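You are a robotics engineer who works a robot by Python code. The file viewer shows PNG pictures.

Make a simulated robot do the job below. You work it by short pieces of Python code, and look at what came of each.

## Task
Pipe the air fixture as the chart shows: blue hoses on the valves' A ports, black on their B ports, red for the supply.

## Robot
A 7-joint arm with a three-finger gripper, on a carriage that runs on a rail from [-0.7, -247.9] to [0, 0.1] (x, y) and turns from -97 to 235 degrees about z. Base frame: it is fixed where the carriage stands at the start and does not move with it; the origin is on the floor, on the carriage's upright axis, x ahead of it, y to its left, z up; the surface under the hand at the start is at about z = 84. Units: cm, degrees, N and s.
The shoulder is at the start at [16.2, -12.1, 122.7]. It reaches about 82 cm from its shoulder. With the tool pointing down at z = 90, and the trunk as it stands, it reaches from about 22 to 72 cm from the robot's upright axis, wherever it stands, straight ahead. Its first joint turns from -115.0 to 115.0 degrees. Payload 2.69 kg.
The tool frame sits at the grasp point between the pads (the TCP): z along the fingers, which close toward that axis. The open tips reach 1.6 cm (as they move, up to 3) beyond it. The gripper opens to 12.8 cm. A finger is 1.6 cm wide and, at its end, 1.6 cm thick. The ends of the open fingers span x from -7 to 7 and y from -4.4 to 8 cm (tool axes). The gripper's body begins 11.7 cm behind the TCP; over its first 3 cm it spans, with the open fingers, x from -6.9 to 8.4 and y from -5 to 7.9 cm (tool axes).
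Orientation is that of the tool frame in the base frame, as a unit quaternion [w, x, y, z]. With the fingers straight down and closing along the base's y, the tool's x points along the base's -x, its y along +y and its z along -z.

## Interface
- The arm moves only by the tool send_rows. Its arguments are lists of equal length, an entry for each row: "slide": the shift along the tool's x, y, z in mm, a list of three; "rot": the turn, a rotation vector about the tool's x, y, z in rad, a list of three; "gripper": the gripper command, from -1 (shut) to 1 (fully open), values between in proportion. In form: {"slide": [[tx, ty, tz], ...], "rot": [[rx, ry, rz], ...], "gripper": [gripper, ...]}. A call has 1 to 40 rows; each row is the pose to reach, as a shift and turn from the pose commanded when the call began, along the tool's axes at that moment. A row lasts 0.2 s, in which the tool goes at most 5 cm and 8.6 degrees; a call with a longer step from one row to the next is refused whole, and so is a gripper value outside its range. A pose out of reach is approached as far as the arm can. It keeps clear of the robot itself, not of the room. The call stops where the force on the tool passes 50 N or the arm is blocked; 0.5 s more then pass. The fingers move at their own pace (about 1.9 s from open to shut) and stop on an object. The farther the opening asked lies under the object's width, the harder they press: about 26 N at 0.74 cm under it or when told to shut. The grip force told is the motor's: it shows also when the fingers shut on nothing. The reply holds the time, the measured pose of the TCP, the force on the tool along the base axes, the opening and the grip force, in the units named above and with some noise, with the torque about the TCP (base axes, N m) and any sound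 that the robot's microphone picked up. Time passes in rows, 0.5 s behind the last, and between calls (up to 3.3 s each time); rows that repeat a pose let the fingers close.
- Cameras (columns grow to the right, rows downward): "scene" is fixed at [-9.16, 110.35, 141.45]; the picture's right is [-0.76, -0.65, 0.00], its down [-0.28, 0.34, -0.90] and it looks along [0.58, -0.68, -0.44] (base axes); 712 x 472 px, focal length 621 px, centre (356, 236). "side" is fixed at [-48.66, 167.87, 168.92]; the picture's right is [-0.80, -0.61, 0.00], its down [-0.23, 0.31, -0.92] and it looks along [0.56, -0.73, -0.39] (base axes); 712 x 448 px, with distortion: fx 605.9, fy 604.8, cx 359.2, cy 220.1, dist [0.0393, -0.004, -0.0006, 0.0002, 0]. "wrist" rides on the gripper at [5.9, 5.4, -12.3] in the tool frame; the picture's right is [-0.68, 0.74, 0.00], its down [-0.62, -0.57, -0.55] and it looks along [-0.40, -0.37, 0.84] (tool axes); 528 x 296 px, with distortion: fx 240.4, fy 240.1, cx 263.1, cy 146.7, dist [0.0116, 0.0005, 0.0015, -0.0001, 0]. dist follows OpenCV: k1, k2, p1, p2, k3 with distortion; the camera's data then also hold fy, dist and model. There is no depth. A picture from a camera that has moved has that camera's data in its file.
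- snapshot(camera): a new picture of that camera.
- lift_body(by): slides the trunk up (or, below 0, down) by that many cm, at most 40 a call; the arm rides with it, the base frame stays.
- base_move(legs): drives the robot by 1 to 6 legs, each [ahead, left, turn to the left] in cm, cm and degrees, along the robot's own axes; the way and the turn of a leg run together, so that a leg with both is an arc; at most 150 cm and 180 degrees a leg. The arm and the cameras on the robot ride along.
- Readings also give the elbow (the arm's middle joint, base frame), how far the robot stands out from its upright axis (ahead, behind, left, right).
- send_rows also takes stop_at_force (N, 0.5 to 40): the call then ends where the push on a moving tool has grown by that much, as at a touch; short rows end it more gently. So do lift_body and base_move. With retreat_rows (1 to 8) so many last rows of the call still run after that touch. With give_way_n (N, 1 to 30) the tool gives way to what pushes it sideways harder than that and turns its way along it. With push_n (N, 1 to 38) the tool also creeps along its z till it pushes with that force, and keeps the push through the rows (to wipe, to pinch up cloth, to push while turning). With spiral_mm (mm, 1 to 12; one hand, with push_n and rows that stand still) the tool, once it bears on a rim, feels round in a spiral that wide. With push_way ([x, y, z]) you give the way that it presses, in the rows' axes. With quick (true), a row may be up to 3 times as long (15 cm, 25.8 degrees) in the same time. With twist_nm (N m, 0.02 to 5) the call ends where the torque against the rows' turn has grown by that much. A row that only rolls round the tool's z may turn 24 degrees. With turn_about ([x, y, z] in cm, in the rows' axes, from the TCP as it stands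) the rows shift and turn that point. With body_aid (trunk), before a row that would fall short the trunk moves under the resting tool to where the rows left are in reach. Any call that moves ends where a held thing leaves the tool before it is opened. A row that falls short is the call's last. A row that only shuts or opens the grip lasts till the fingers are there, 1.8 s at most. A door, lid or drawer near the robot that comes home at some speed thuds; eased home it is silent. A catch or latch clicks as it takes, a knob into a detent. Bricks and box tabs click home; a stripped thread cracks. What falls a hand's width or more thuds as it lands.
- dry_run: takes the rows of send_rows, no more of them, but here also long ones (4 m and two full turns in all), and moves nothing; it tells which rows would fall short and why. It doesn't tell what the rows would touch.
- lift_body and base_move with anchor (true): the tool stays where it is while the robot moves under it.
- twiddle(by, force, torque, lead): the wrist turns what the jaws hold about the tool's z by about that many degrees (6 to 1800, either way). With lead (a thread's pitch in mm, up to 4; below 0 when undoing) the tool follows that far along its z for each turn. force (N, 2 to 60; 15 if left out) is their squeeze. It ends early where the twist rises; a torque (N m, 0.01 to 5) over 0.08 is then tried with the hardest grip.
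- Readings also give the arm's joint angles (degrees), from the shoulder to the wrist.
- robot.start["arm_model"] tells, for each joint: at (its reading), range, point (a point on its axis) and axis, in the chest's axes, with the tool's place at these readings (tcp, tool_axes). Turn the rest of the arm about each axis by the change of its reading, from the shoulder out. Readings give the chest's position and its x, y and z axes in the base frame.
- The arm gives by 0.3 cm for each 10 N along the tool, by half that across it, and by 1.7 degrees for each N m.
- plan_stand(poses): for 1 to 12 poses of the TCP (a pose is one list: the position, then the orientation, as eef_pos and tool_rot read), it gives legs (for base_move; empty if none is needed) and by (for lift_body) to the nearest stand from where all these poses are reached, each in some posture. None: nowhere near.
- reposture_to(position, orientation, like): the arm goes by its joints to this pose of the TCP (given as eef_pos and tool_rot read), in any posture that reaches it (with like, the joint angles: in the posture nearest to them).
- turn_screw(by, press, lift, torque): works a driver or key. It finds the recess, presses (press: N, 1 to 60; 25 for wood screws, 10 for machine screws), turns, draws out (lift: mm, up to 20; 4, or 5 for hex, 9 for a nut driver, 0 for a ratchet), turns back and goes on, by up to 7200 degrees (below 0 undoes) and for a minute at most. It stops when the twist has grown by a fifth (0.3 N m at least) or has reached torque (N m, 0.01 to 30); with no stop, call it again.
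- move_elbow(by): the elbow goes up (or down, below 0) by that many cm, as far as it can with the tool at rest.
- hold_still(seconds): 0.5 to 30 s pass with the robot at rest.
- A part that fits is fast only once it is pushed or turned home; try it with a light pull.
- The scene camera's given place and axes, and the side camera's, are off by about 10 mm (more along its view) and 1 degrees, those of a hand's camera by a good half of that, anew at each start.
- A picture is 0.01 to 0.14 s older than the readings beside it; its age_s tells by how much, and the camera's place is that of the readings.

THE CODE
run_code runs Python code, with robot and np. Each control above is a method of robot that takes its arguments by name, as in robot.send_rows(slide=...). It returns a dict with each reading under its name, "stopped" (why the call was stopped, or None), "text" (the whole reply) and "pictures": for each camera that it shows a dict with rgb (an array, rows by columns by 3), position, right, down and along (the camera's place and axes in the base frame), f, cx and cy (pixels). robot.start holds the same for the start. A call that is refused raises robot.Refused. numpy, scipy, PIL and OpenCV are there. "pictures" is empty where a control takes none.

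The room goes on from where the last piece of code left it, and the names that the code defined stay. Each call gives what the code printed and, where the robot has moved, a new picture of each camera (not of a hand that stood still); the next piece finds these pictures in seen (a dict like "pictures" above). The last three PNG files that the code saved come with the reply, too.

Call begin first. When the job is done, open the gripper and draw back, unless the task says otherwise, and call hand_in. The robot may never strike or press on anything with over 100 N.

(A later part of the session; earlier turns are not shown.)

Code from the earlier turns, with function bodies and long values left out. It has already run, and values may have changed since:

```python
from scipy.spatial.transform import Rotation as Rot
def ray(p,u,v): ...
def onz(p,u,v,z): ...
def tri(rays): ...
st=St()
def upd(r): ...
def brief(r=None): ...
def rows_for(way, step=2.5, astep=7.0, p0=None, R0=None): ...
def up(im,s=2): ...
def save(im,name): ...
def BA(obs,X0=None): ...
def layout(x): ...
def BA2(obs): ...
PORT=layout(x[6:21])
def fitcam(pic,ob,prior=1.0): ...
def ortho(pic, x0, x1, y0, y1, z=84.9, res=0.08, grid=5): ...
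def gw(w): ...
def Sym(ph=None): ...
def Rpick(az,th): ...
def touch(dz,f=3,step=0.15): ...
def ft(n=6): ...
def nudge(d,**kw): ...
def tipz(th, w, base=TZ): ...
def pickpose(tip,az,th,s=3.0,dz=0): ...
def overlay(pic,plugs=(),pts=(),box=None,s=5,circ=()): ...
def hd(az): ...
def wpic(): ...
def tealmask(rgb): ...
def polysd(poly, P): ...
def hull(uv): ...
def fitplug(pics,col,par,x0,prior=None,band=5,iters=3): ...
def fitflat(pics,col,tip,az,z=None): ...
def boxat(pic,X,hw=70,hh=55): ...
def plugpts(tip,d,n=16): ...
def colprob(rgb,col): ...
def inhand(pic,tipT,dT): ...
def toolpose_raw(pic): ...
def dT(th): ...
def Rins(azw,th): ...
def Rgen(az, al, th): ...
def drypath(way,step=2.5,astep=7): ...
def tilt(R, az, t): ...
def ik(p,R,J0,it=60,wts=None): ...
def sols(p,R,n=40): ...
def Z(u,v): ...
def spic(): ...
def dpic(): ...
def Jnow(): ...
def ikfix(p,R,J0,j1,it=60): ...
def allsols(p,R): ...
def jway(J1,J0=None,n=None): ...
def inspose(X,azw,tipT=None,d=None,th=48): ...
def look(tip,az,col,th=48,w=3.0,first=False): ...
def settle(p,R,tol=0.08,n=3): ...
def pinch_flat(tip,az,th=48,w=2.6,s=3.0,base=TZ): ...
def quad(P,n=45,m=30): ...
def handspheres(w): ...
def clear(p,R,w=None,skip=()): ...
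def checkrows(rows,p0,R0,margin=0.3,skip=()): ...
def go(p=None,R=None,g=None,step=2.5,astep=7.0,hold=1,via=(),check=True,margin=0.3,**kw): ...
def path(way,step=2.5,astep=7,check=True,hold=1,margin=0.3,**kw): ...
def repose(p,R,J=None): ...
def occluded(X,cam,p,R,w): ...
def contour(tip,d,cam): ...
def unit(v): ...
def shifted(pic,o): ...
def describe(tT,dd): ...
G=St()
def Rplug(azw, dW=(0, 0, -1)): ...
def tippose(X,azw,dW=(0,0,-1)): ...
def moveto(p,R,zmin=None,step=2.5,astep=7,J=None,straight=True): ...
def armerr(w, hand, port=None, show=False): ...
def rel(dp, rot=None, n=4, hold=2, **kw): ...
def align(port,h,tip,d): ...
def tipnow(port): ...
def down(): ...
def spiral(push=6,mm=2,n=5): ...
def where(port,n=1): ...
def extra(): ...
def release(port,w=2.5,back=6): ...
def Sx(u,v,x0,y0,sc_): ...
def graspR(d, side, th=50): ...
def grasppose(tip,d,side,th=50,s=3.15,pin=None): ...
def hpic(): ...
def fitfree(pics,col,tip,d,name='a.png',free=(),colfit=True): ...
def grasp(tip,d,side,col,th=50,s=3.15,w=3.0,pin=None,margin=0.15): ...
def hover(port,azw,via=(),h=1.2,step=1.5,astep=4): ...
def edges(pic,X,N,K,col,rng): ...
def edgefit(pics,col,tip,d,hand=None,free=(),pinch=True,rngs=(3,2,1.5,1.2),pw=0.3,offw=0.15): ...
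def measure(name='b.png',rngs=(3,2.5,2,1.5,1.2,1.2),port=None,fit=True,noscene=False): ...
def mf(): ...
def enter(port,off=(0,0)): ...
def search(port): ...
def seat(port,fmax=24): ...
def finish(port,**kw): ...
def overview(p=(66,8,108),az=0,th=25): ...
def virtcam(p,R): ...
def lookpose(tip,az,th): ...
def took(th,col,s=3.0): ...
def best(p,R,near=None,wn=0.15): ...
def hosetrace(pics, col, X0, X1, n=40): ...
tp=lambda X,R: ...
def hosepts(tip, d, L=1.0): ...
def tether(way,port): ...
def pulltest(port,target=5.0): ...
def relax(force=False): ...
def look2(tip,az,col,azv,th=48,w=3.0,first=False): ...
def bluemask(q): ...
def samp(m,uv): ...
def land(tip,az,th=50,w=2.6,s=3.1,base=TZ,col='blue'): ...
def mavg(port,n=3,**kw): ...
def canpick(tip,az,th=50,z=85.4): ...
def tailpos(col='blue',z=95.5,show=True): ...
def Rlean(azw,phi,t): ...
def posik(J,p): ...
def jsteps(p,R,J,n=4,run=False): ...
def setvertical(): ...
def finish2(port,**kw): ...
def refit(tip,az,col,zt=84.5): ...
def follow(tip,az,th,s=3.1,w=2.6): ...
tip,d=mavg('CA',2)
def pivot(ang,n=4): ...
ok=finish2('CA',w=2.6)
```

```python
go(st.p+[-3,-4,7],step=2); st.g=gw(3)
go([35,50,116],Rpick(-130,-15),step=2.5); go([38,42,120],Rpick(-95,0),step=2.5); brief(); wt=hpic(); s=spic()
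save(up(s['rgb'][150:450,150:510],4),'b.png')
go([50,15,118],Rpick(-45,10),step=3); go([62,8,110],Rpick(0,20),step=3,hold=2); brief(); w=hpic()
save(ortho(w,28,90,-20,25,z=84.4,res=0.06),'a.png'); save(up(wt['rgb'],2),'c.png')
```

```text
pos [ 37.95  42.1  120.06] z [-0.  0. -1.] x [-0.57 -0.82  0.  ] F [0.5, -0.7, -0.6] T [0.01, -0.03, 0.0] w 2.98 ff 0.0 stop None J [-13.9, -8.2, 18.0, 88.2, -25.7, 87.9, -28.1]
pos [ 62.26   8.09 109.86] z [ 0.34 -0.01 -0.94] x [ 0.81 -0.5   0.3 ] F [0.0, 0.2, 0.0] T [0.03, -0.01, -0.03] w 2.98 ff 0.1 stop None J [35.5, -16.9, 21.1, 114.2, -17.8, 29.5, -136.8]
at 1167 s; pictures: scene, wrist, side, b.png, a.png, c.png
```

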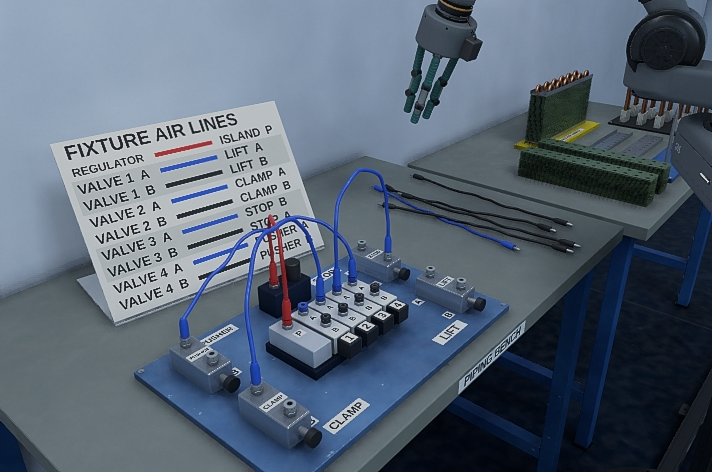

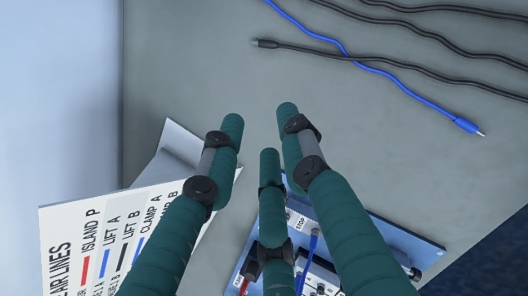

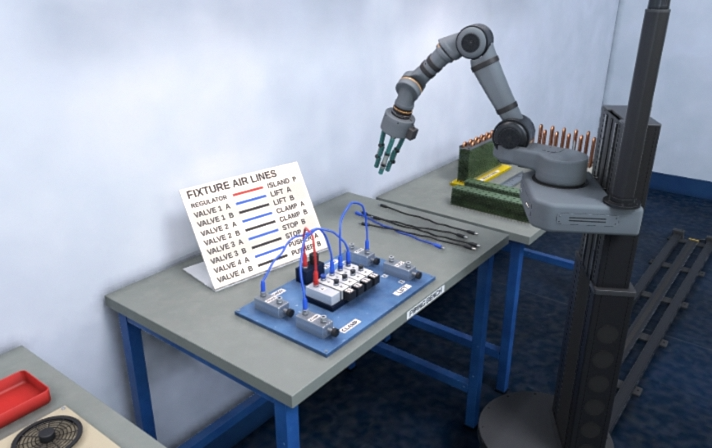

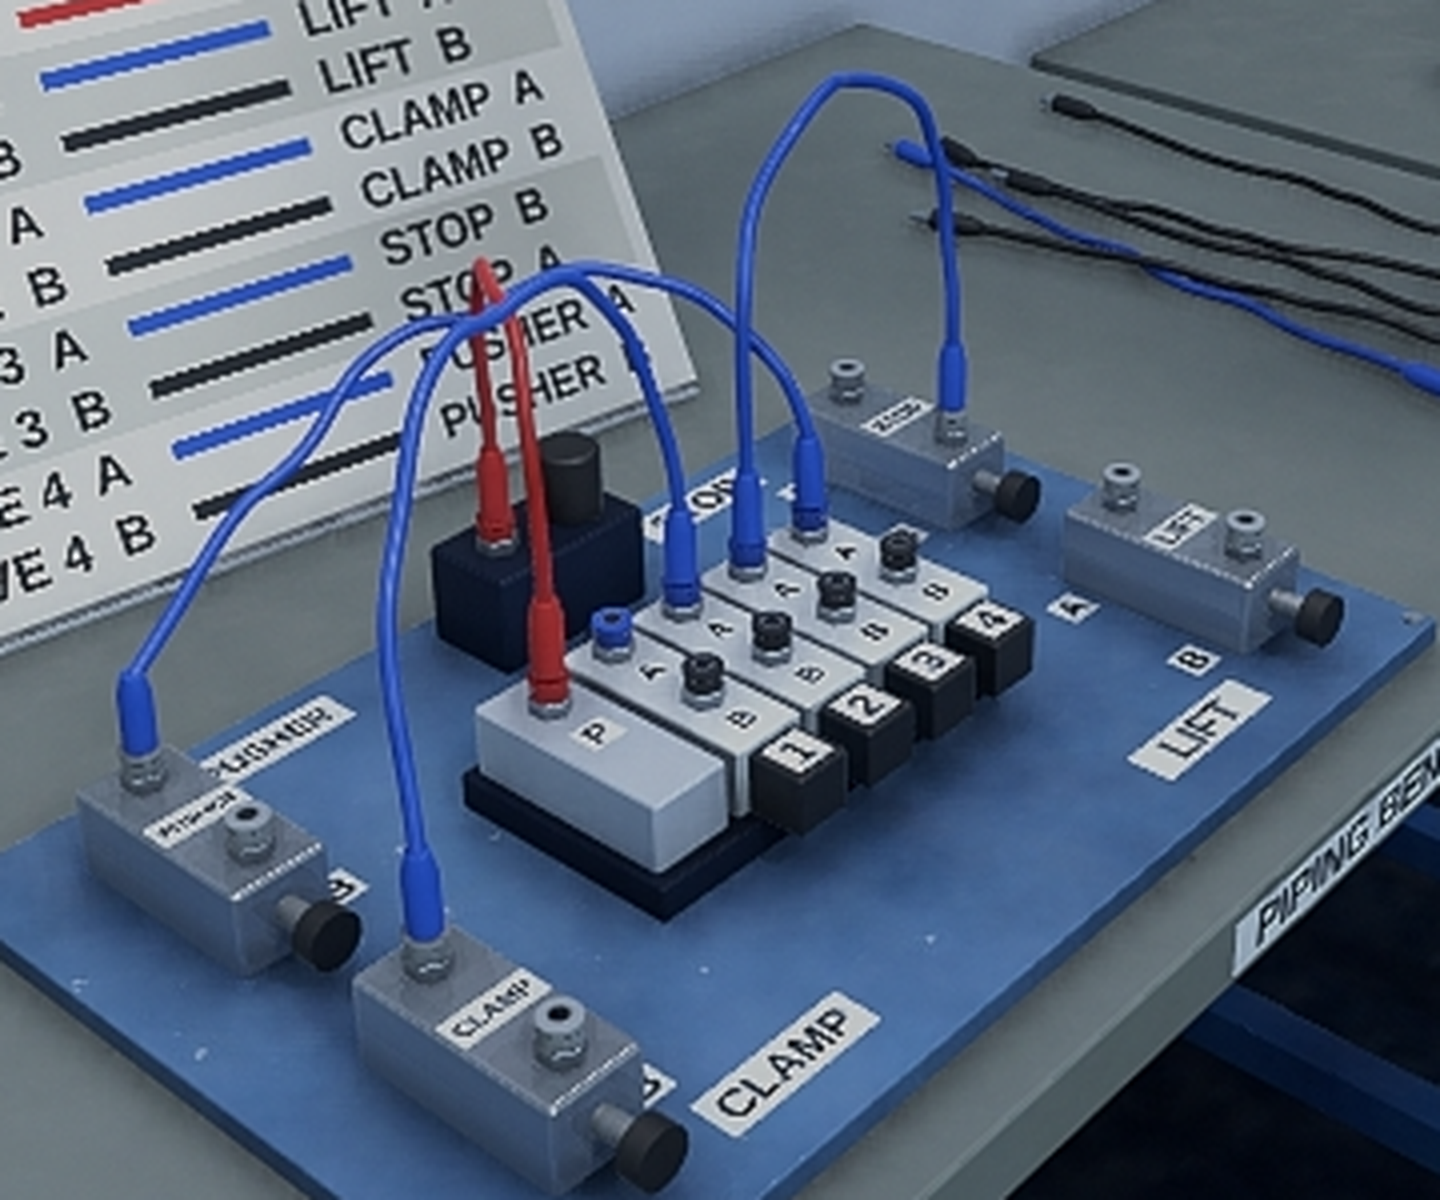

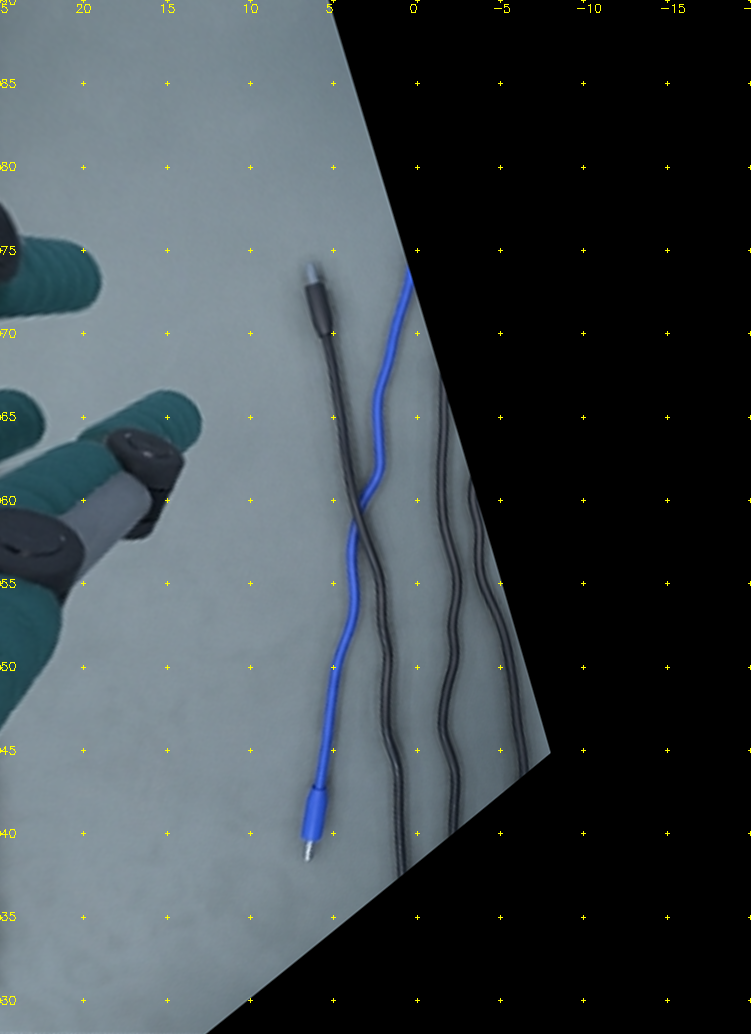

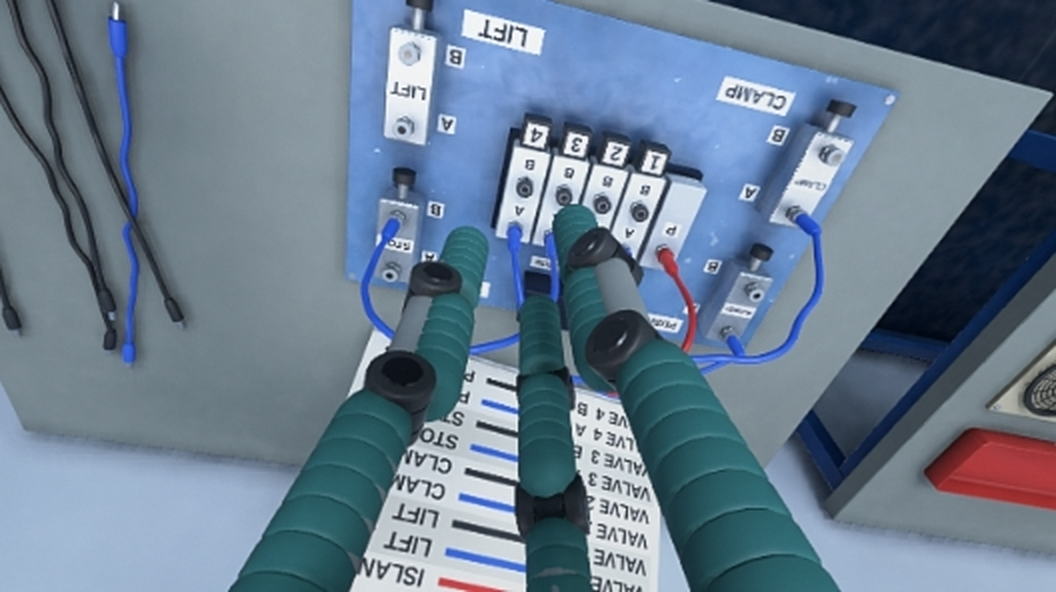

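```python
def dense(P,step=0.5):
    P=np.array(P,float); out=[P[0]]
    for a,b in zip(P[:-1],P[1:]):
        n=max(1,int(np.linalg.norm(b-a)/step)); out+=[a+(b-a)*k/n for k in range(1,n+1)]
    return np.array(out)
sp=np.array([(420,850),(390,720),(385,620),(400,490),(425,380),(450,335),(500,305),(570,272),(600,295),(640,350),(670,440),(682,510)])/4+150-0.375
wp=dense(np.array([(808,220),(819,245),(819,295),(797,322),(782,350),(750,358),(700,358),(640,362),(580,380)])/2-0.25,0.5)
for u,v in sp:
    c=[(tri([ray(s,u,v),ray(wt,*q)])) for q in wp]; X,e=min(c,key=lambda t:t[1][0]); print(np.round(X,1),round(e[0],2))
```

```text
[42.5 69.7 93.1] 0.02
[44.2 69.1 96.8] 0.0
[45.2 68.2 99.6] 0.02
[ 47.1  65.6 102.3] 0.0
[61.2 52.8 96.5] 0.0
[ 48.9  61.4 105.5] 0.2
[ 47.6  60.5 106.8] 0.0
[ 44.5  60.3 108.8] 0.01
[ 43.   60.5 108.5] 0.01
[ 40.8  61.1 107.5] 0.01
[ 39.2  61.5 105.2] 0.01
[ 38.6  61.7 103. ] 0.01
at 1167 s; pictures: none, as the robot has not moved
```

```python
for th in (45,50,54):
    p,R=pickpose(np.array([30,0.8,84.5]),182,th,3.1); S=allsols(p,R); print(th,len(S),np.round(best(p,R)) if S else None)
p,R=pickpose(np.array([30,0.8,84.5]),182,50,3.1)
print(drypath([(np.array([52,5,108.]),Rpick(-90,0)),(np.array([42,1,102.]),Rpick(-170,20))],3,7))
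print(robot.dry_run(**rows_for([(p,R,st.g)],50,90))['text'])
```

```text
45 12 [ 30.   3.  73. 103. -19.  57.  14.]
50 11 [ 30.   3.  77.  95. -22.  68.  11.]
54 11 [ 30.   3.  81.  87. -25.  77.   7.]
every row is in reach
every row is in reach
at 1167 s; pictures: scene, wrist, side
```

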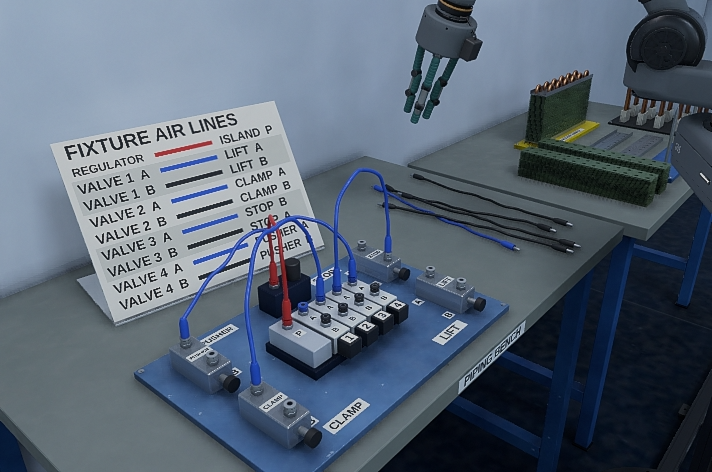

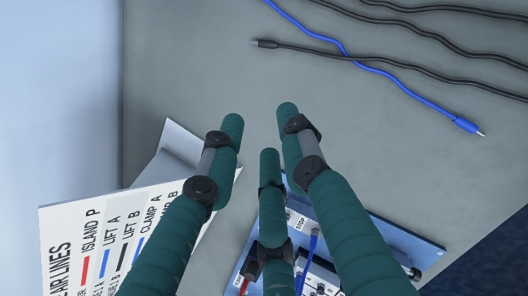

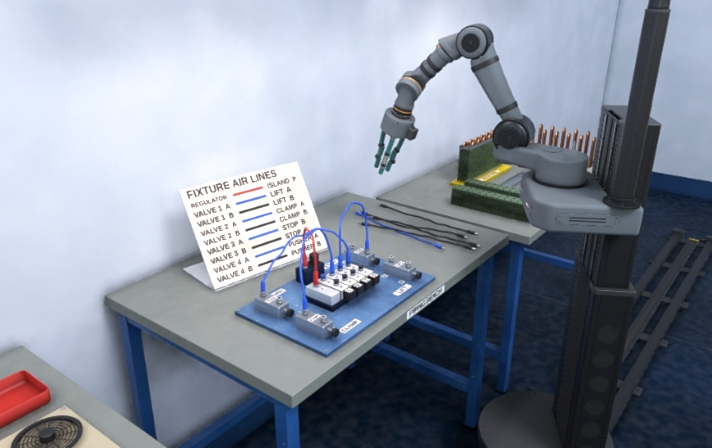

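```python
go([54,5,108],Rpick(-90,0),step=3); go([40,1,100],Rpick(-175,40),step=3); brief()
tip,az=look(np.array([30,0.8,84.5]),182,'black',th=52); brief()
w=wpic(); save(ortho(w,24,48,-14,10,z=84.5,res=0.03,grid=2),'c.png')
```

```text
pos [ 39.96   1.11 100.06] z [-0.65 -0.06 -0.76] x [-0.7   0.44  0.56] F [0.4, -0.5, -0.4] T [0.02, 0.0, 0.01] w 2.98 ff 0.0 stop None J [20.9, 14.2, 49.3, 104.6, -28.9, 78.2, 3.4]
plug [29.92  0.51 84.5 ] 180.0 0.41
pos [33.89 -2.25 90.74] z [-0.79 -0.03 -0.62] x [-0.55  0.47  0.68] F [0.1, 0.2, 0.6] T [0.0, -0.04, 0.04] w 2.98 ff 0.0 stop None J [24.5, 15.7, 71.3, 99.2, -30.4, 72.0, 7.4]
at 1175 s; pictures: scene, wrist, side, a.png, c.png
```

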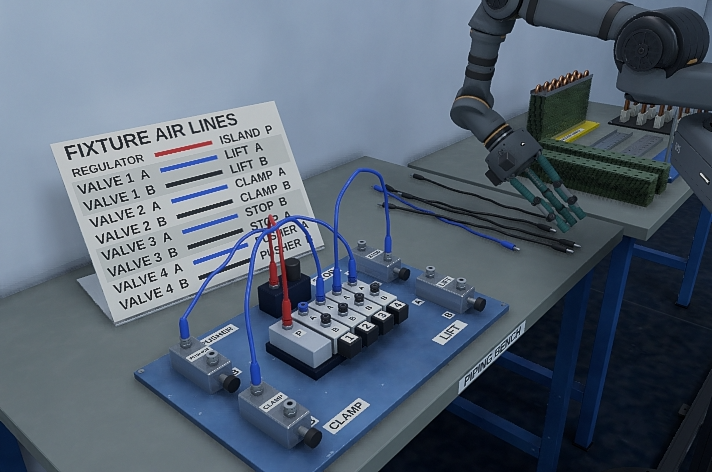

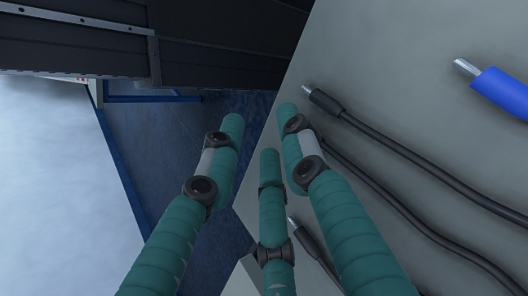

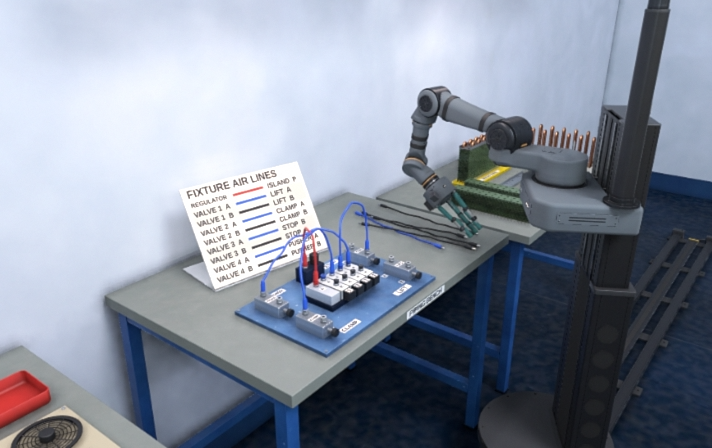

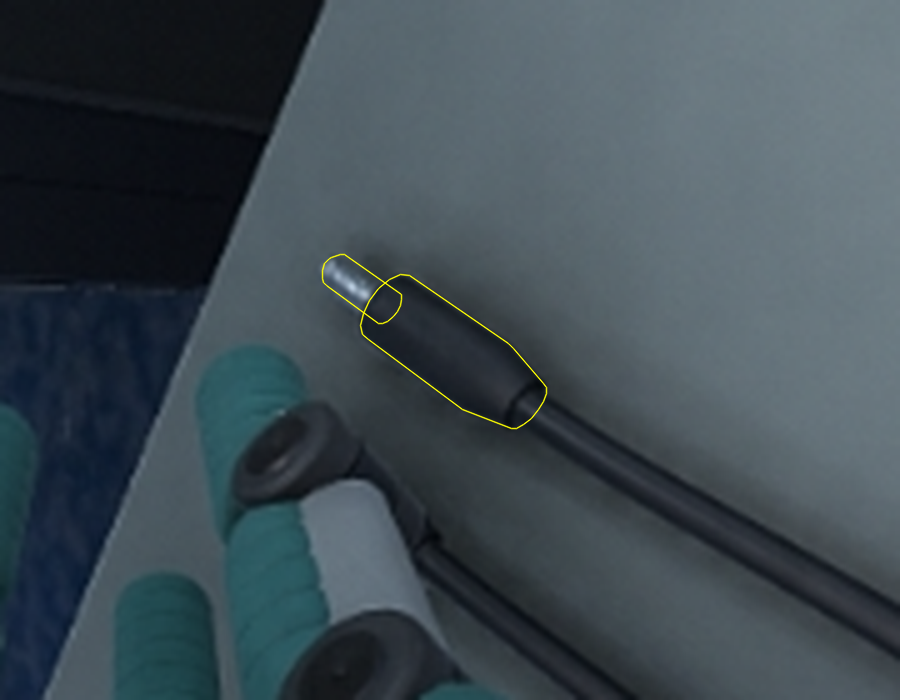

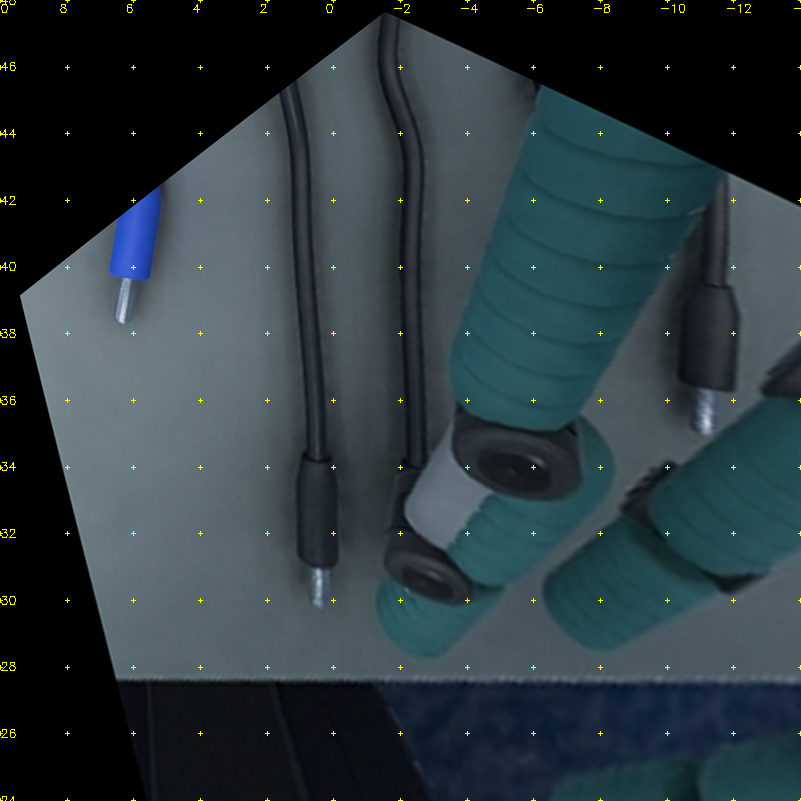

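```python
ok=pinch_flat(tip+[-0.05,0.08,0],az,th=52,w=2.3,s=3.1); print(ok)
if ok:
    took(52,'black',3.1)
    go(st.p+[2,0,8],step=1.5,hold=2); brief(); s=spic(); save(up(s['rgb'][130:280,450:640],5),'a.png')
```

```text
STOPPED stopped in row 7: the force on the tool changed by as much as was asked; the commanded pose now lies on the row's line, as far along as the tool got
touch at [34.7   0.59 87.2 ] expected [34.75  0.59] 87.11
pos [34.8   0.44 87.01] z [-0.79  0.   -0.61] x [-0.53  0.5   0.68] F [0.5, 0.2, 2.7] T [0.03, 0.04, 0.03] w 1.61 ff 26.0 stop None J [23.1, 14.2, 79.4, 90.5, -26.5, 73.1, 8.4]
True
pos [36.69  0.62 95.03] z [-0.79 -0.   -0.62] x [-0.54  0.5   0.68] F [0.5, 0.1, -0.6] T [0.01, 0.04, 0.03] w 1.61 ff 25.5 stop None J [23.6, 13.2, 65.6, 96.4, -29.0, 82.5, 4.3]
at 1183 s; pictures: scene, wrist, side, b.png, a.png
```

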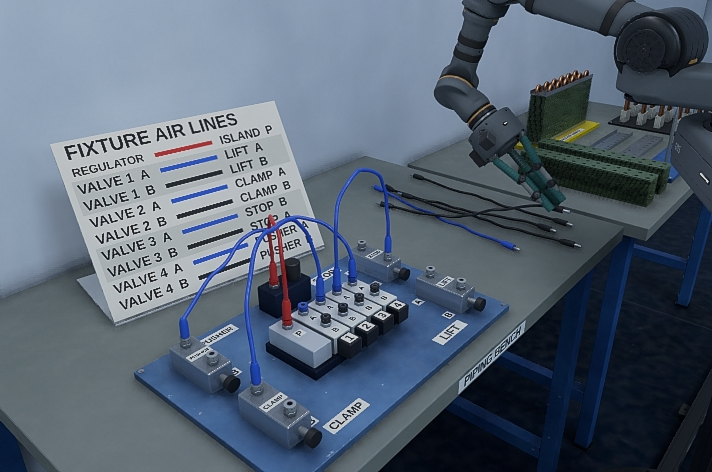

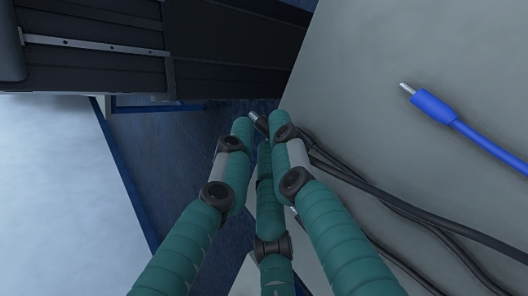

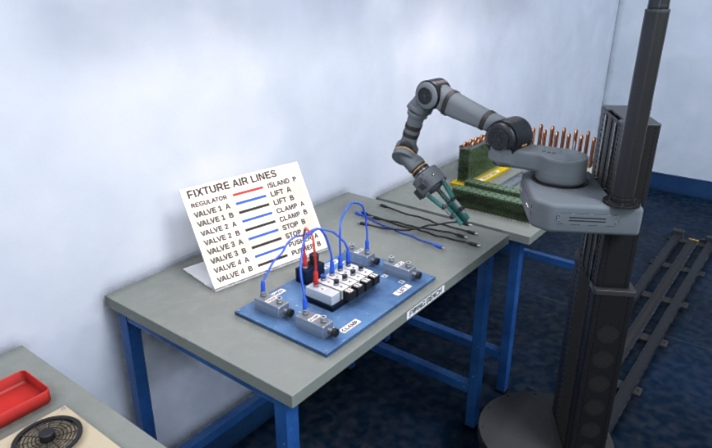

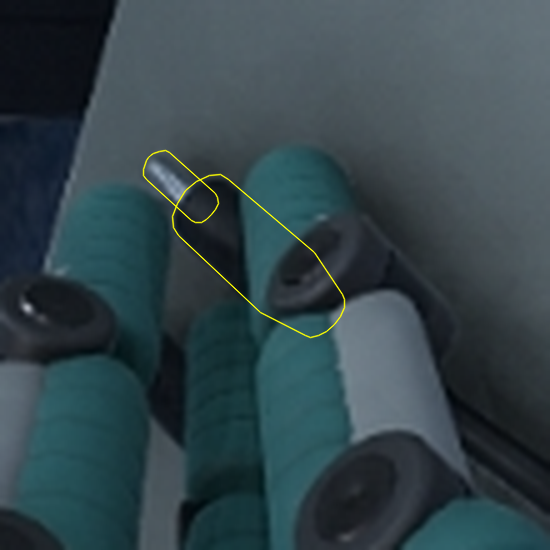

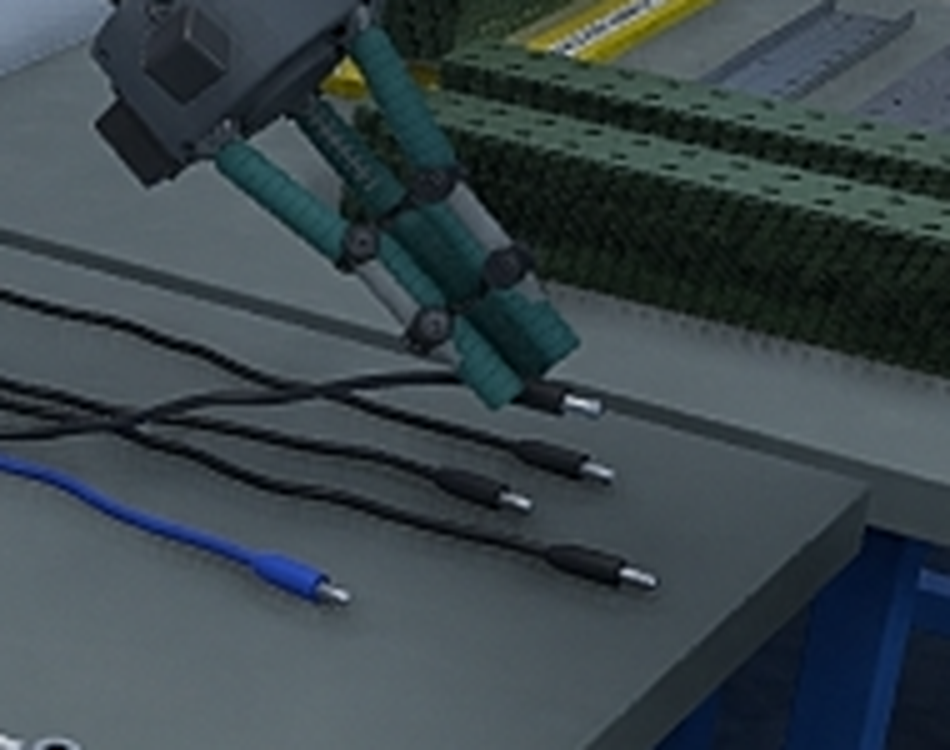

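```python
way=[(np.array([46,3,108.]),Rpick(180,28)),(np.array([56,7,119.]),Rpick(175,0)),(np.array([63,16,121.]),Rlean(190,-35,35))]
print(drypath(way,2,5)); path(way,step=1.2,astep=4,hold=2); upd(robot.hold_still(seconds=4)); brief(); tip,d=measure()
```

```text
every row is in reach
pos [ 63.01  15.86 120.99] z [ 0.17  0.47 -0.87] x [-0.92  0.39  0.03] F [-0.8, 0.7, 0.2] T [0.04, 0.03, 0.03] w 1.61 ff 26.4 stop None J [22.9, 11.1, 23.2, 86.4, 10.1, 76.8, -13.9]
th 50.5 yaw 0.2 tip(sym) [-0.    1.12  5.16]  s 3.05  cross z 2.80 x -0.02 | scene off [-0.57 -1.05] | arm err [0. 0. 0.] [] | d [-0.49  0.32 -0.81] | tip [ 62.79  18.21 116.19]
at 1195 s; pictures: scene, wrist, side, b.png
```

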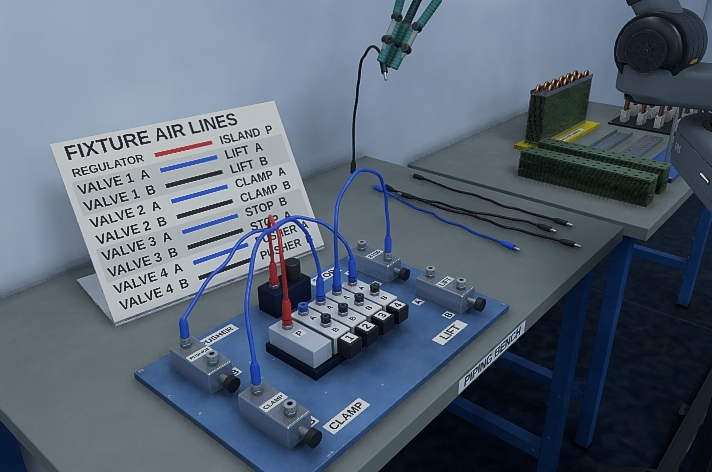

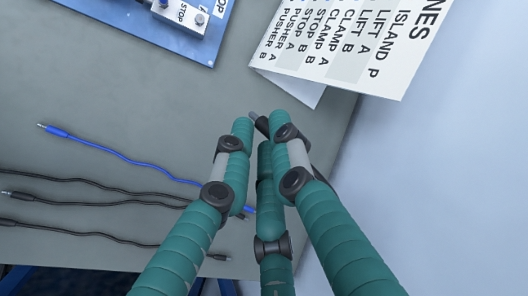

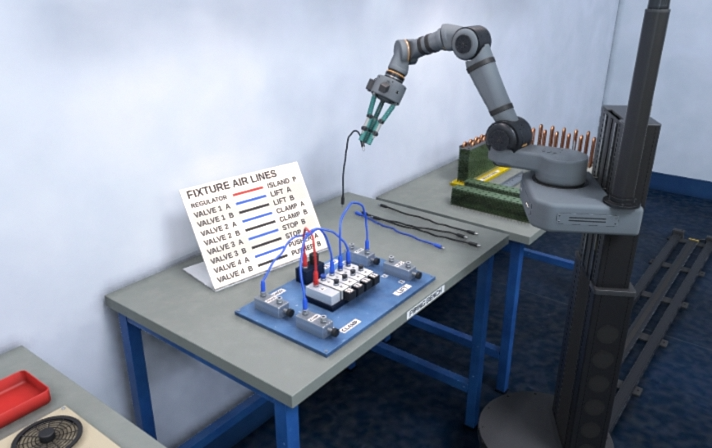

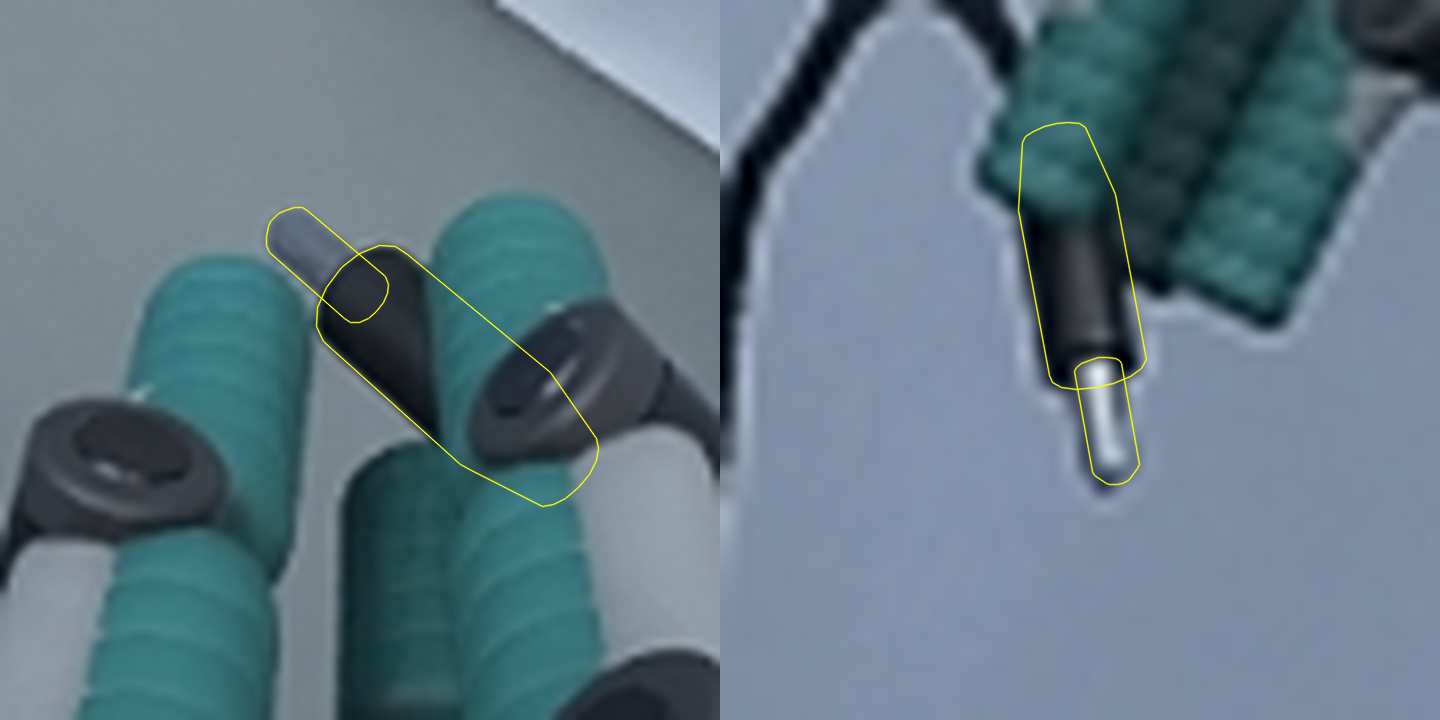

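```python
s=spic(); d_=dpic()
for z in (86,88,90): print(onz(s,353.5,177,z))
for a in (215,225,235,245,260):
    ph,Rh=tippose(PORT['SA']-[0,0,1.5],a); print(a,clear(ph,Rh,2.5)[:3],np.round(best(ph,Rh)))
save(up(s['rgb'][30:270,300:440],5),'a.png')
```

```text
[86.62  0.03 86.  ]
[83.2   3.96 88.  ]
[79.79  7.9  90.  ]
215 [(0.73, 'cylS'), (0.97, 'SA'), (1.79, 'SB')] [  0.   7.  54. 138.   7. -60.  43.]
225 [(0.73, 'cylS'), (0.97, 'SA'), (1.94, 'SB')] [  0.  15.  54. 135. -10. -55.  39.]
235 [(0.75, 'cylS'), (0.97, 'SA'), (1.84, 'SB')] [  0.  21.  54. 130. -29. -49.  39.]
245 [(0.81, 'cylS'), (0.97, 'SA'), (1.89, 'SB')] [ 15.   2.  55. 125. -40. -46.  43.]
260 [(0.88, 'cylS'), (0.97, 'SA'), (2.2, 'SB')] [ -30.   67.   63.   90.   50.   52. -124.]
at 1199 s; pictures: a.png
```

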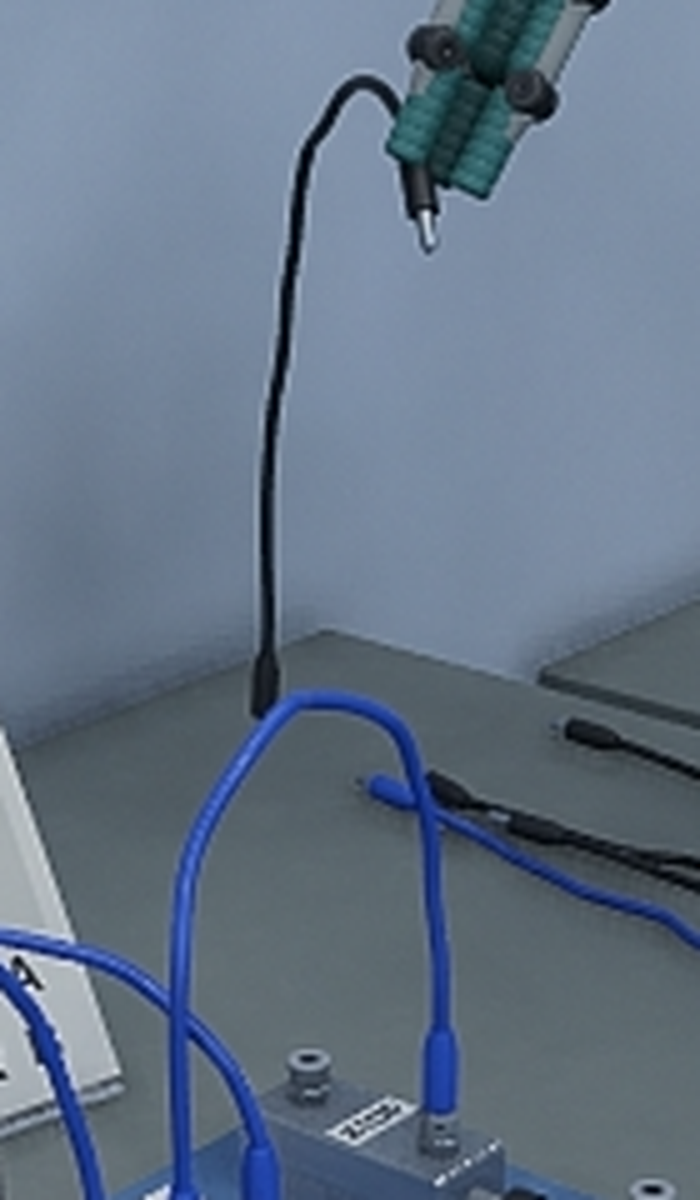

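```python
upd(robot.lift_body(by=6,anchor=True))
way=[(np.array([63.5,15.5,115.3]),st.R.copy()),(np.array([60,17.5,112.]),Rlean(195,-35,32)),(np.array([56,22,103.]),Rlean(215,-40,20)),tippose(PORT['SA']+[0,-3.5,3.5],230)]
print(drypath(way,2,5)); path(way,step=1,astep=3,hold=2); brief()
```

```text
every row is in reach
pos [55.54 26.53 98.69] z [ 0.41  0.48 -0.78] x [-0.81 -0.19 -0.55] F [-0.2, 0.1, -1.0] T [-0.04, 0.03, -0.03] w 1.61 ff 25.9 stop None J [-27.0, 63.3, 58.4, 119.4, 110.7, 44.0, -158.7]
at 1211 s; pictures: scene, wrist, side
```

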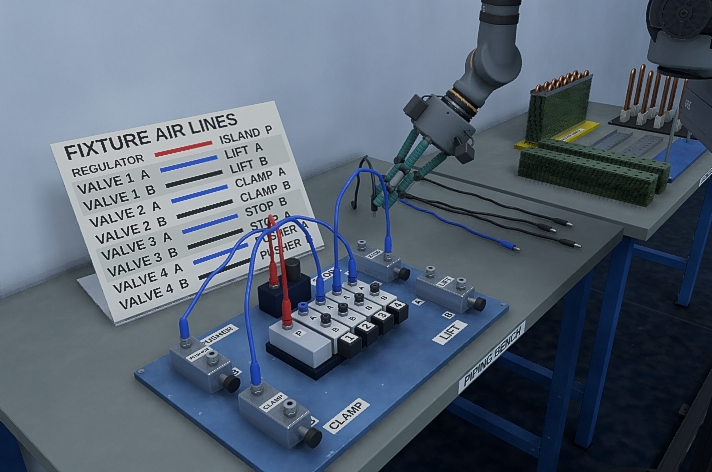

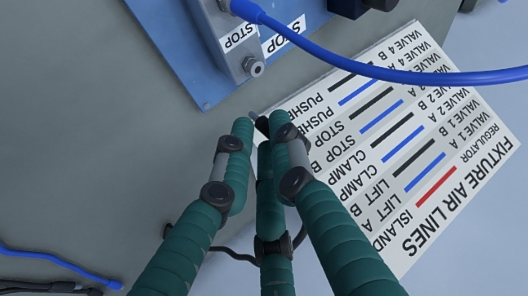

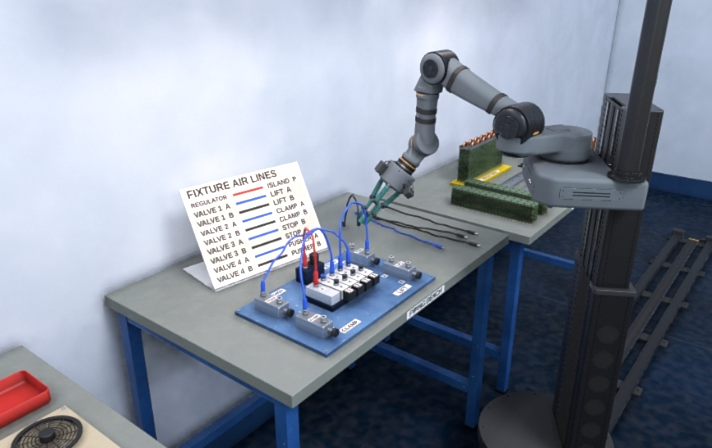

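```python
print(drypath([tippose(PORT['SA']+[0,0,h],234) for h in (3,-2)],1))
tip,d=hover('SA',234)
```

```text
every row is in reach
seated clearance [(0.68, 'SA'), (0.88, 'cylS'), (1.92, 'SB')]
pos [55.65 30.11 96.27] z [ 0.37  0.52 -0.77] x [-0.8  -0.24 -0.55] F [-0.1, -0.5, 0.0] T [0.02, 0.06, 0.0] w 1.61 ff 25.9 stop None J [-28.0, 59.8, 64.0, 113.5, 110.2, 44.4, -157.6]
th 51.2 yaw 0.3 tip(sym) [0.02 1.1  5.23]  s 3.07  cross z 2.84 x -0.00 | scene off [ 0.07 -0.02] | arm err [-0.01  0.18  0.04] ['SA'] | d [ 0.01  0.01 -1.  ] | tip [-0.01  0.1   1.15]
at 1217 s; pictures: scene, wrist, side, b.png
```

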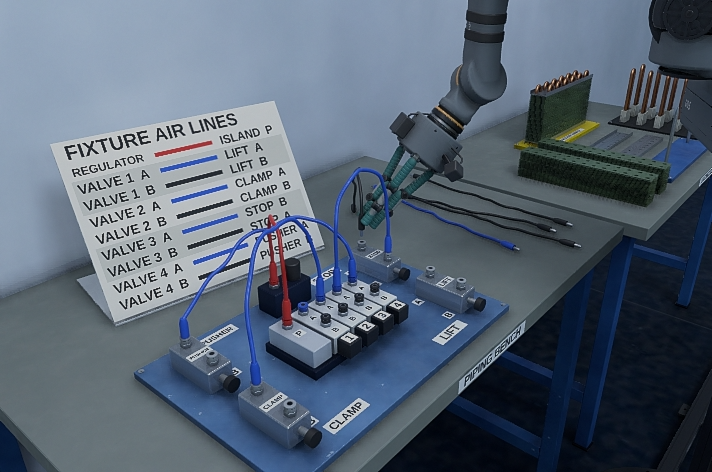

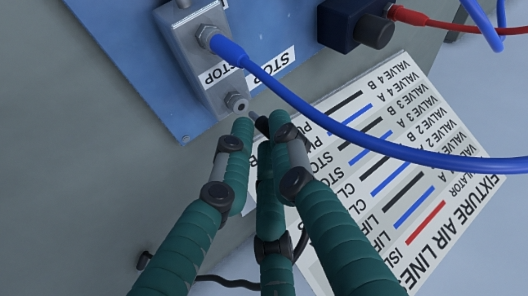

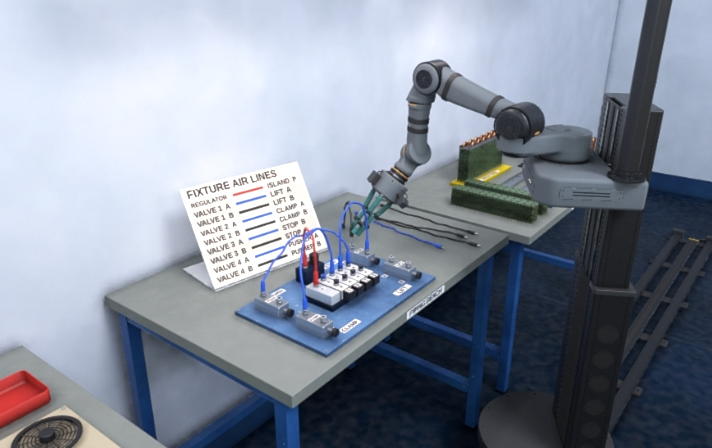

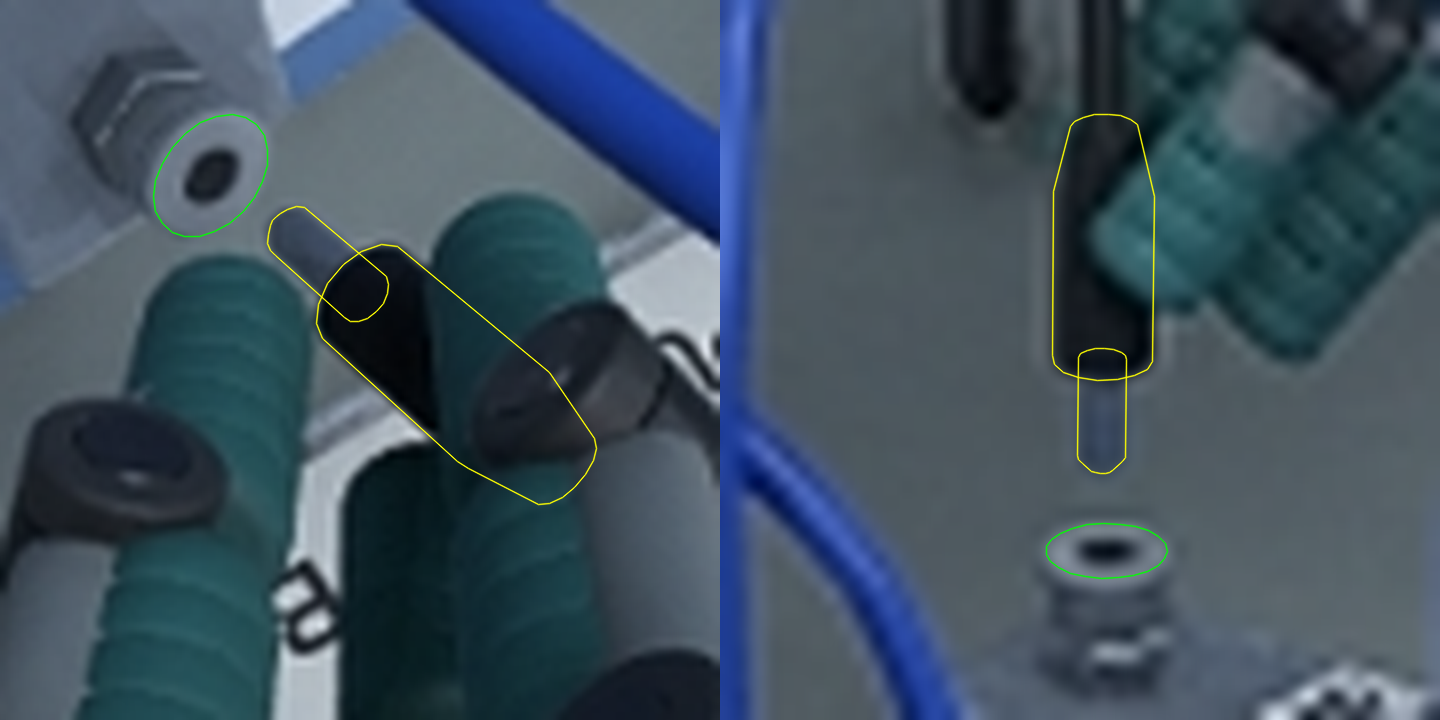

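```python
def where(port,n=1):
    w=wpic();p,R=toolpose_raw(w);t,used=armerr(w,(p,R,st.r['width']),port)
    if not used: t=G.t; p=np.mean([p]+[toolpose_raw(wpic())[0] for k in range(2)],0)
    G.t=t;G.w=w;G.p=p;G.R=R;G.used=used
    return p+t+R@G.tip-PORT[port]
def enter(port,off=(0,0),h0=None):
    off=np.r_[off,0.]
    e=where(port)-off
    for k in range(7):
        h=max(G.h0,e[2]-0.6)
        if np.hypot(*e[:2])<0.04 and e[2]<G.h0+0.14: break
        rel([-e[0],-e[1],h-e[2]],n=2,hold=3); e=where(port)-off
    print('aligned',e,G.used)
    for k in range(11):
        g=0.7 if (e[2]>-0.15 and G.used) else 0
        rel([-e[0]*g,-e[1]*g,-0.18],n=1,hold=3); e=where(port)-off; F=mf(); print(' ',e,F,G.used)
        if F[2]>2.0 and e[2]>-0.27: return False
        if e[2]<-0.42: return True
    return False
G.h0=0.55
align('SA',0.9,tip,d); tip,d=measure(port='SA'); ok=finish('SA',w=2.5)
```

```text
th 51.3 yaw 0.4 tip(sym) [0.02 1.1  5.24]  s 3.07  cross z 2.84 x 0.00 | scene off [0.04 0.05] | arm err [0.01 0.03 0.02] ['SA'] | d [ 0.01  0.01 -1.  ] | tip [0.02 0.05 0.9 ]
aligned [ 0.04 -0.03  0.54] ['SA']
  [0.06 0.02 0.41] [-0.23  0.12 -0.06] ['SA']
  [-0.04  0.06  0.11] [ 0.14  0.36 -0.03] []
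  [-0.03 -0.08 -0.14] [ 0.01  0.28 -0.15] []
  [-0.05 -0.06 -0.23] [-0.06  0.16 -0.21] []
  [ 0.03 -0.05 -0.3 ] [0.43 0.2  0.06] []
  [-0.02 -0.07 -0.52] [0.2  0.12 2.24] []
in at (0, 0)
  [-0.03 -0.06 -0.54] [-0.07  0.7   4.86] 1.61 []
  [-0.08 -0.11 -0.79] [0.1  0.92 3.59] 1.61 []
  [-0.09 -0.15 -1.1 ] [ 0.77 -0.15  6.16] 1.61 []
  [-0.02 -0.11 -1.05] [-0.91  0.26  9.91] 1.61 []
  [-0.03 -0.18 -1.08] [-0.74 -0.16 12.14] 1.61 []
  [ 0.04 -0.19 -1.08] [-0.27 -0.32 15.32] 1.61 []
  [ 0.1  -0.12 -1.51] [ 0.29  1.31 13.17] 1.61 ['heard: snap']
th 51.3 yaw 0.4 tip(sym) [0.02 1.1  5.24]  s 3.07  cross z 2.84 x 0.00 | scene off [0. 0.] | arm err [0. 0. 0.] [] | d [ 0.02  0.02 -1.  ] | tip [ 0.12 -0.1  -1.48]
unloaded [ 0.05 -0.17 -1.44] [ 1.87 -1.08  0.23]
pull [ 0.12 -0.15 -1.49] [ 0.56 -1.77 -7.81] []
holds True
open 2.44 [0.01, 0.12, -0.27] []
pos [53.27 26.61 98.28] z [ 0.37  0.52 -0.77] x [-0.8  -0.24 -0.55] F [0.5, -0.2, 0.2] T [-0.01, 0.0, 0.07] w 2.44 ff 0.0 stop None J [-28.9, 67.4, 55.3, 122.3, 103.4, 44.7, -157.7]
at 1252 s; pictures: scene, wrist, side, b.png
```

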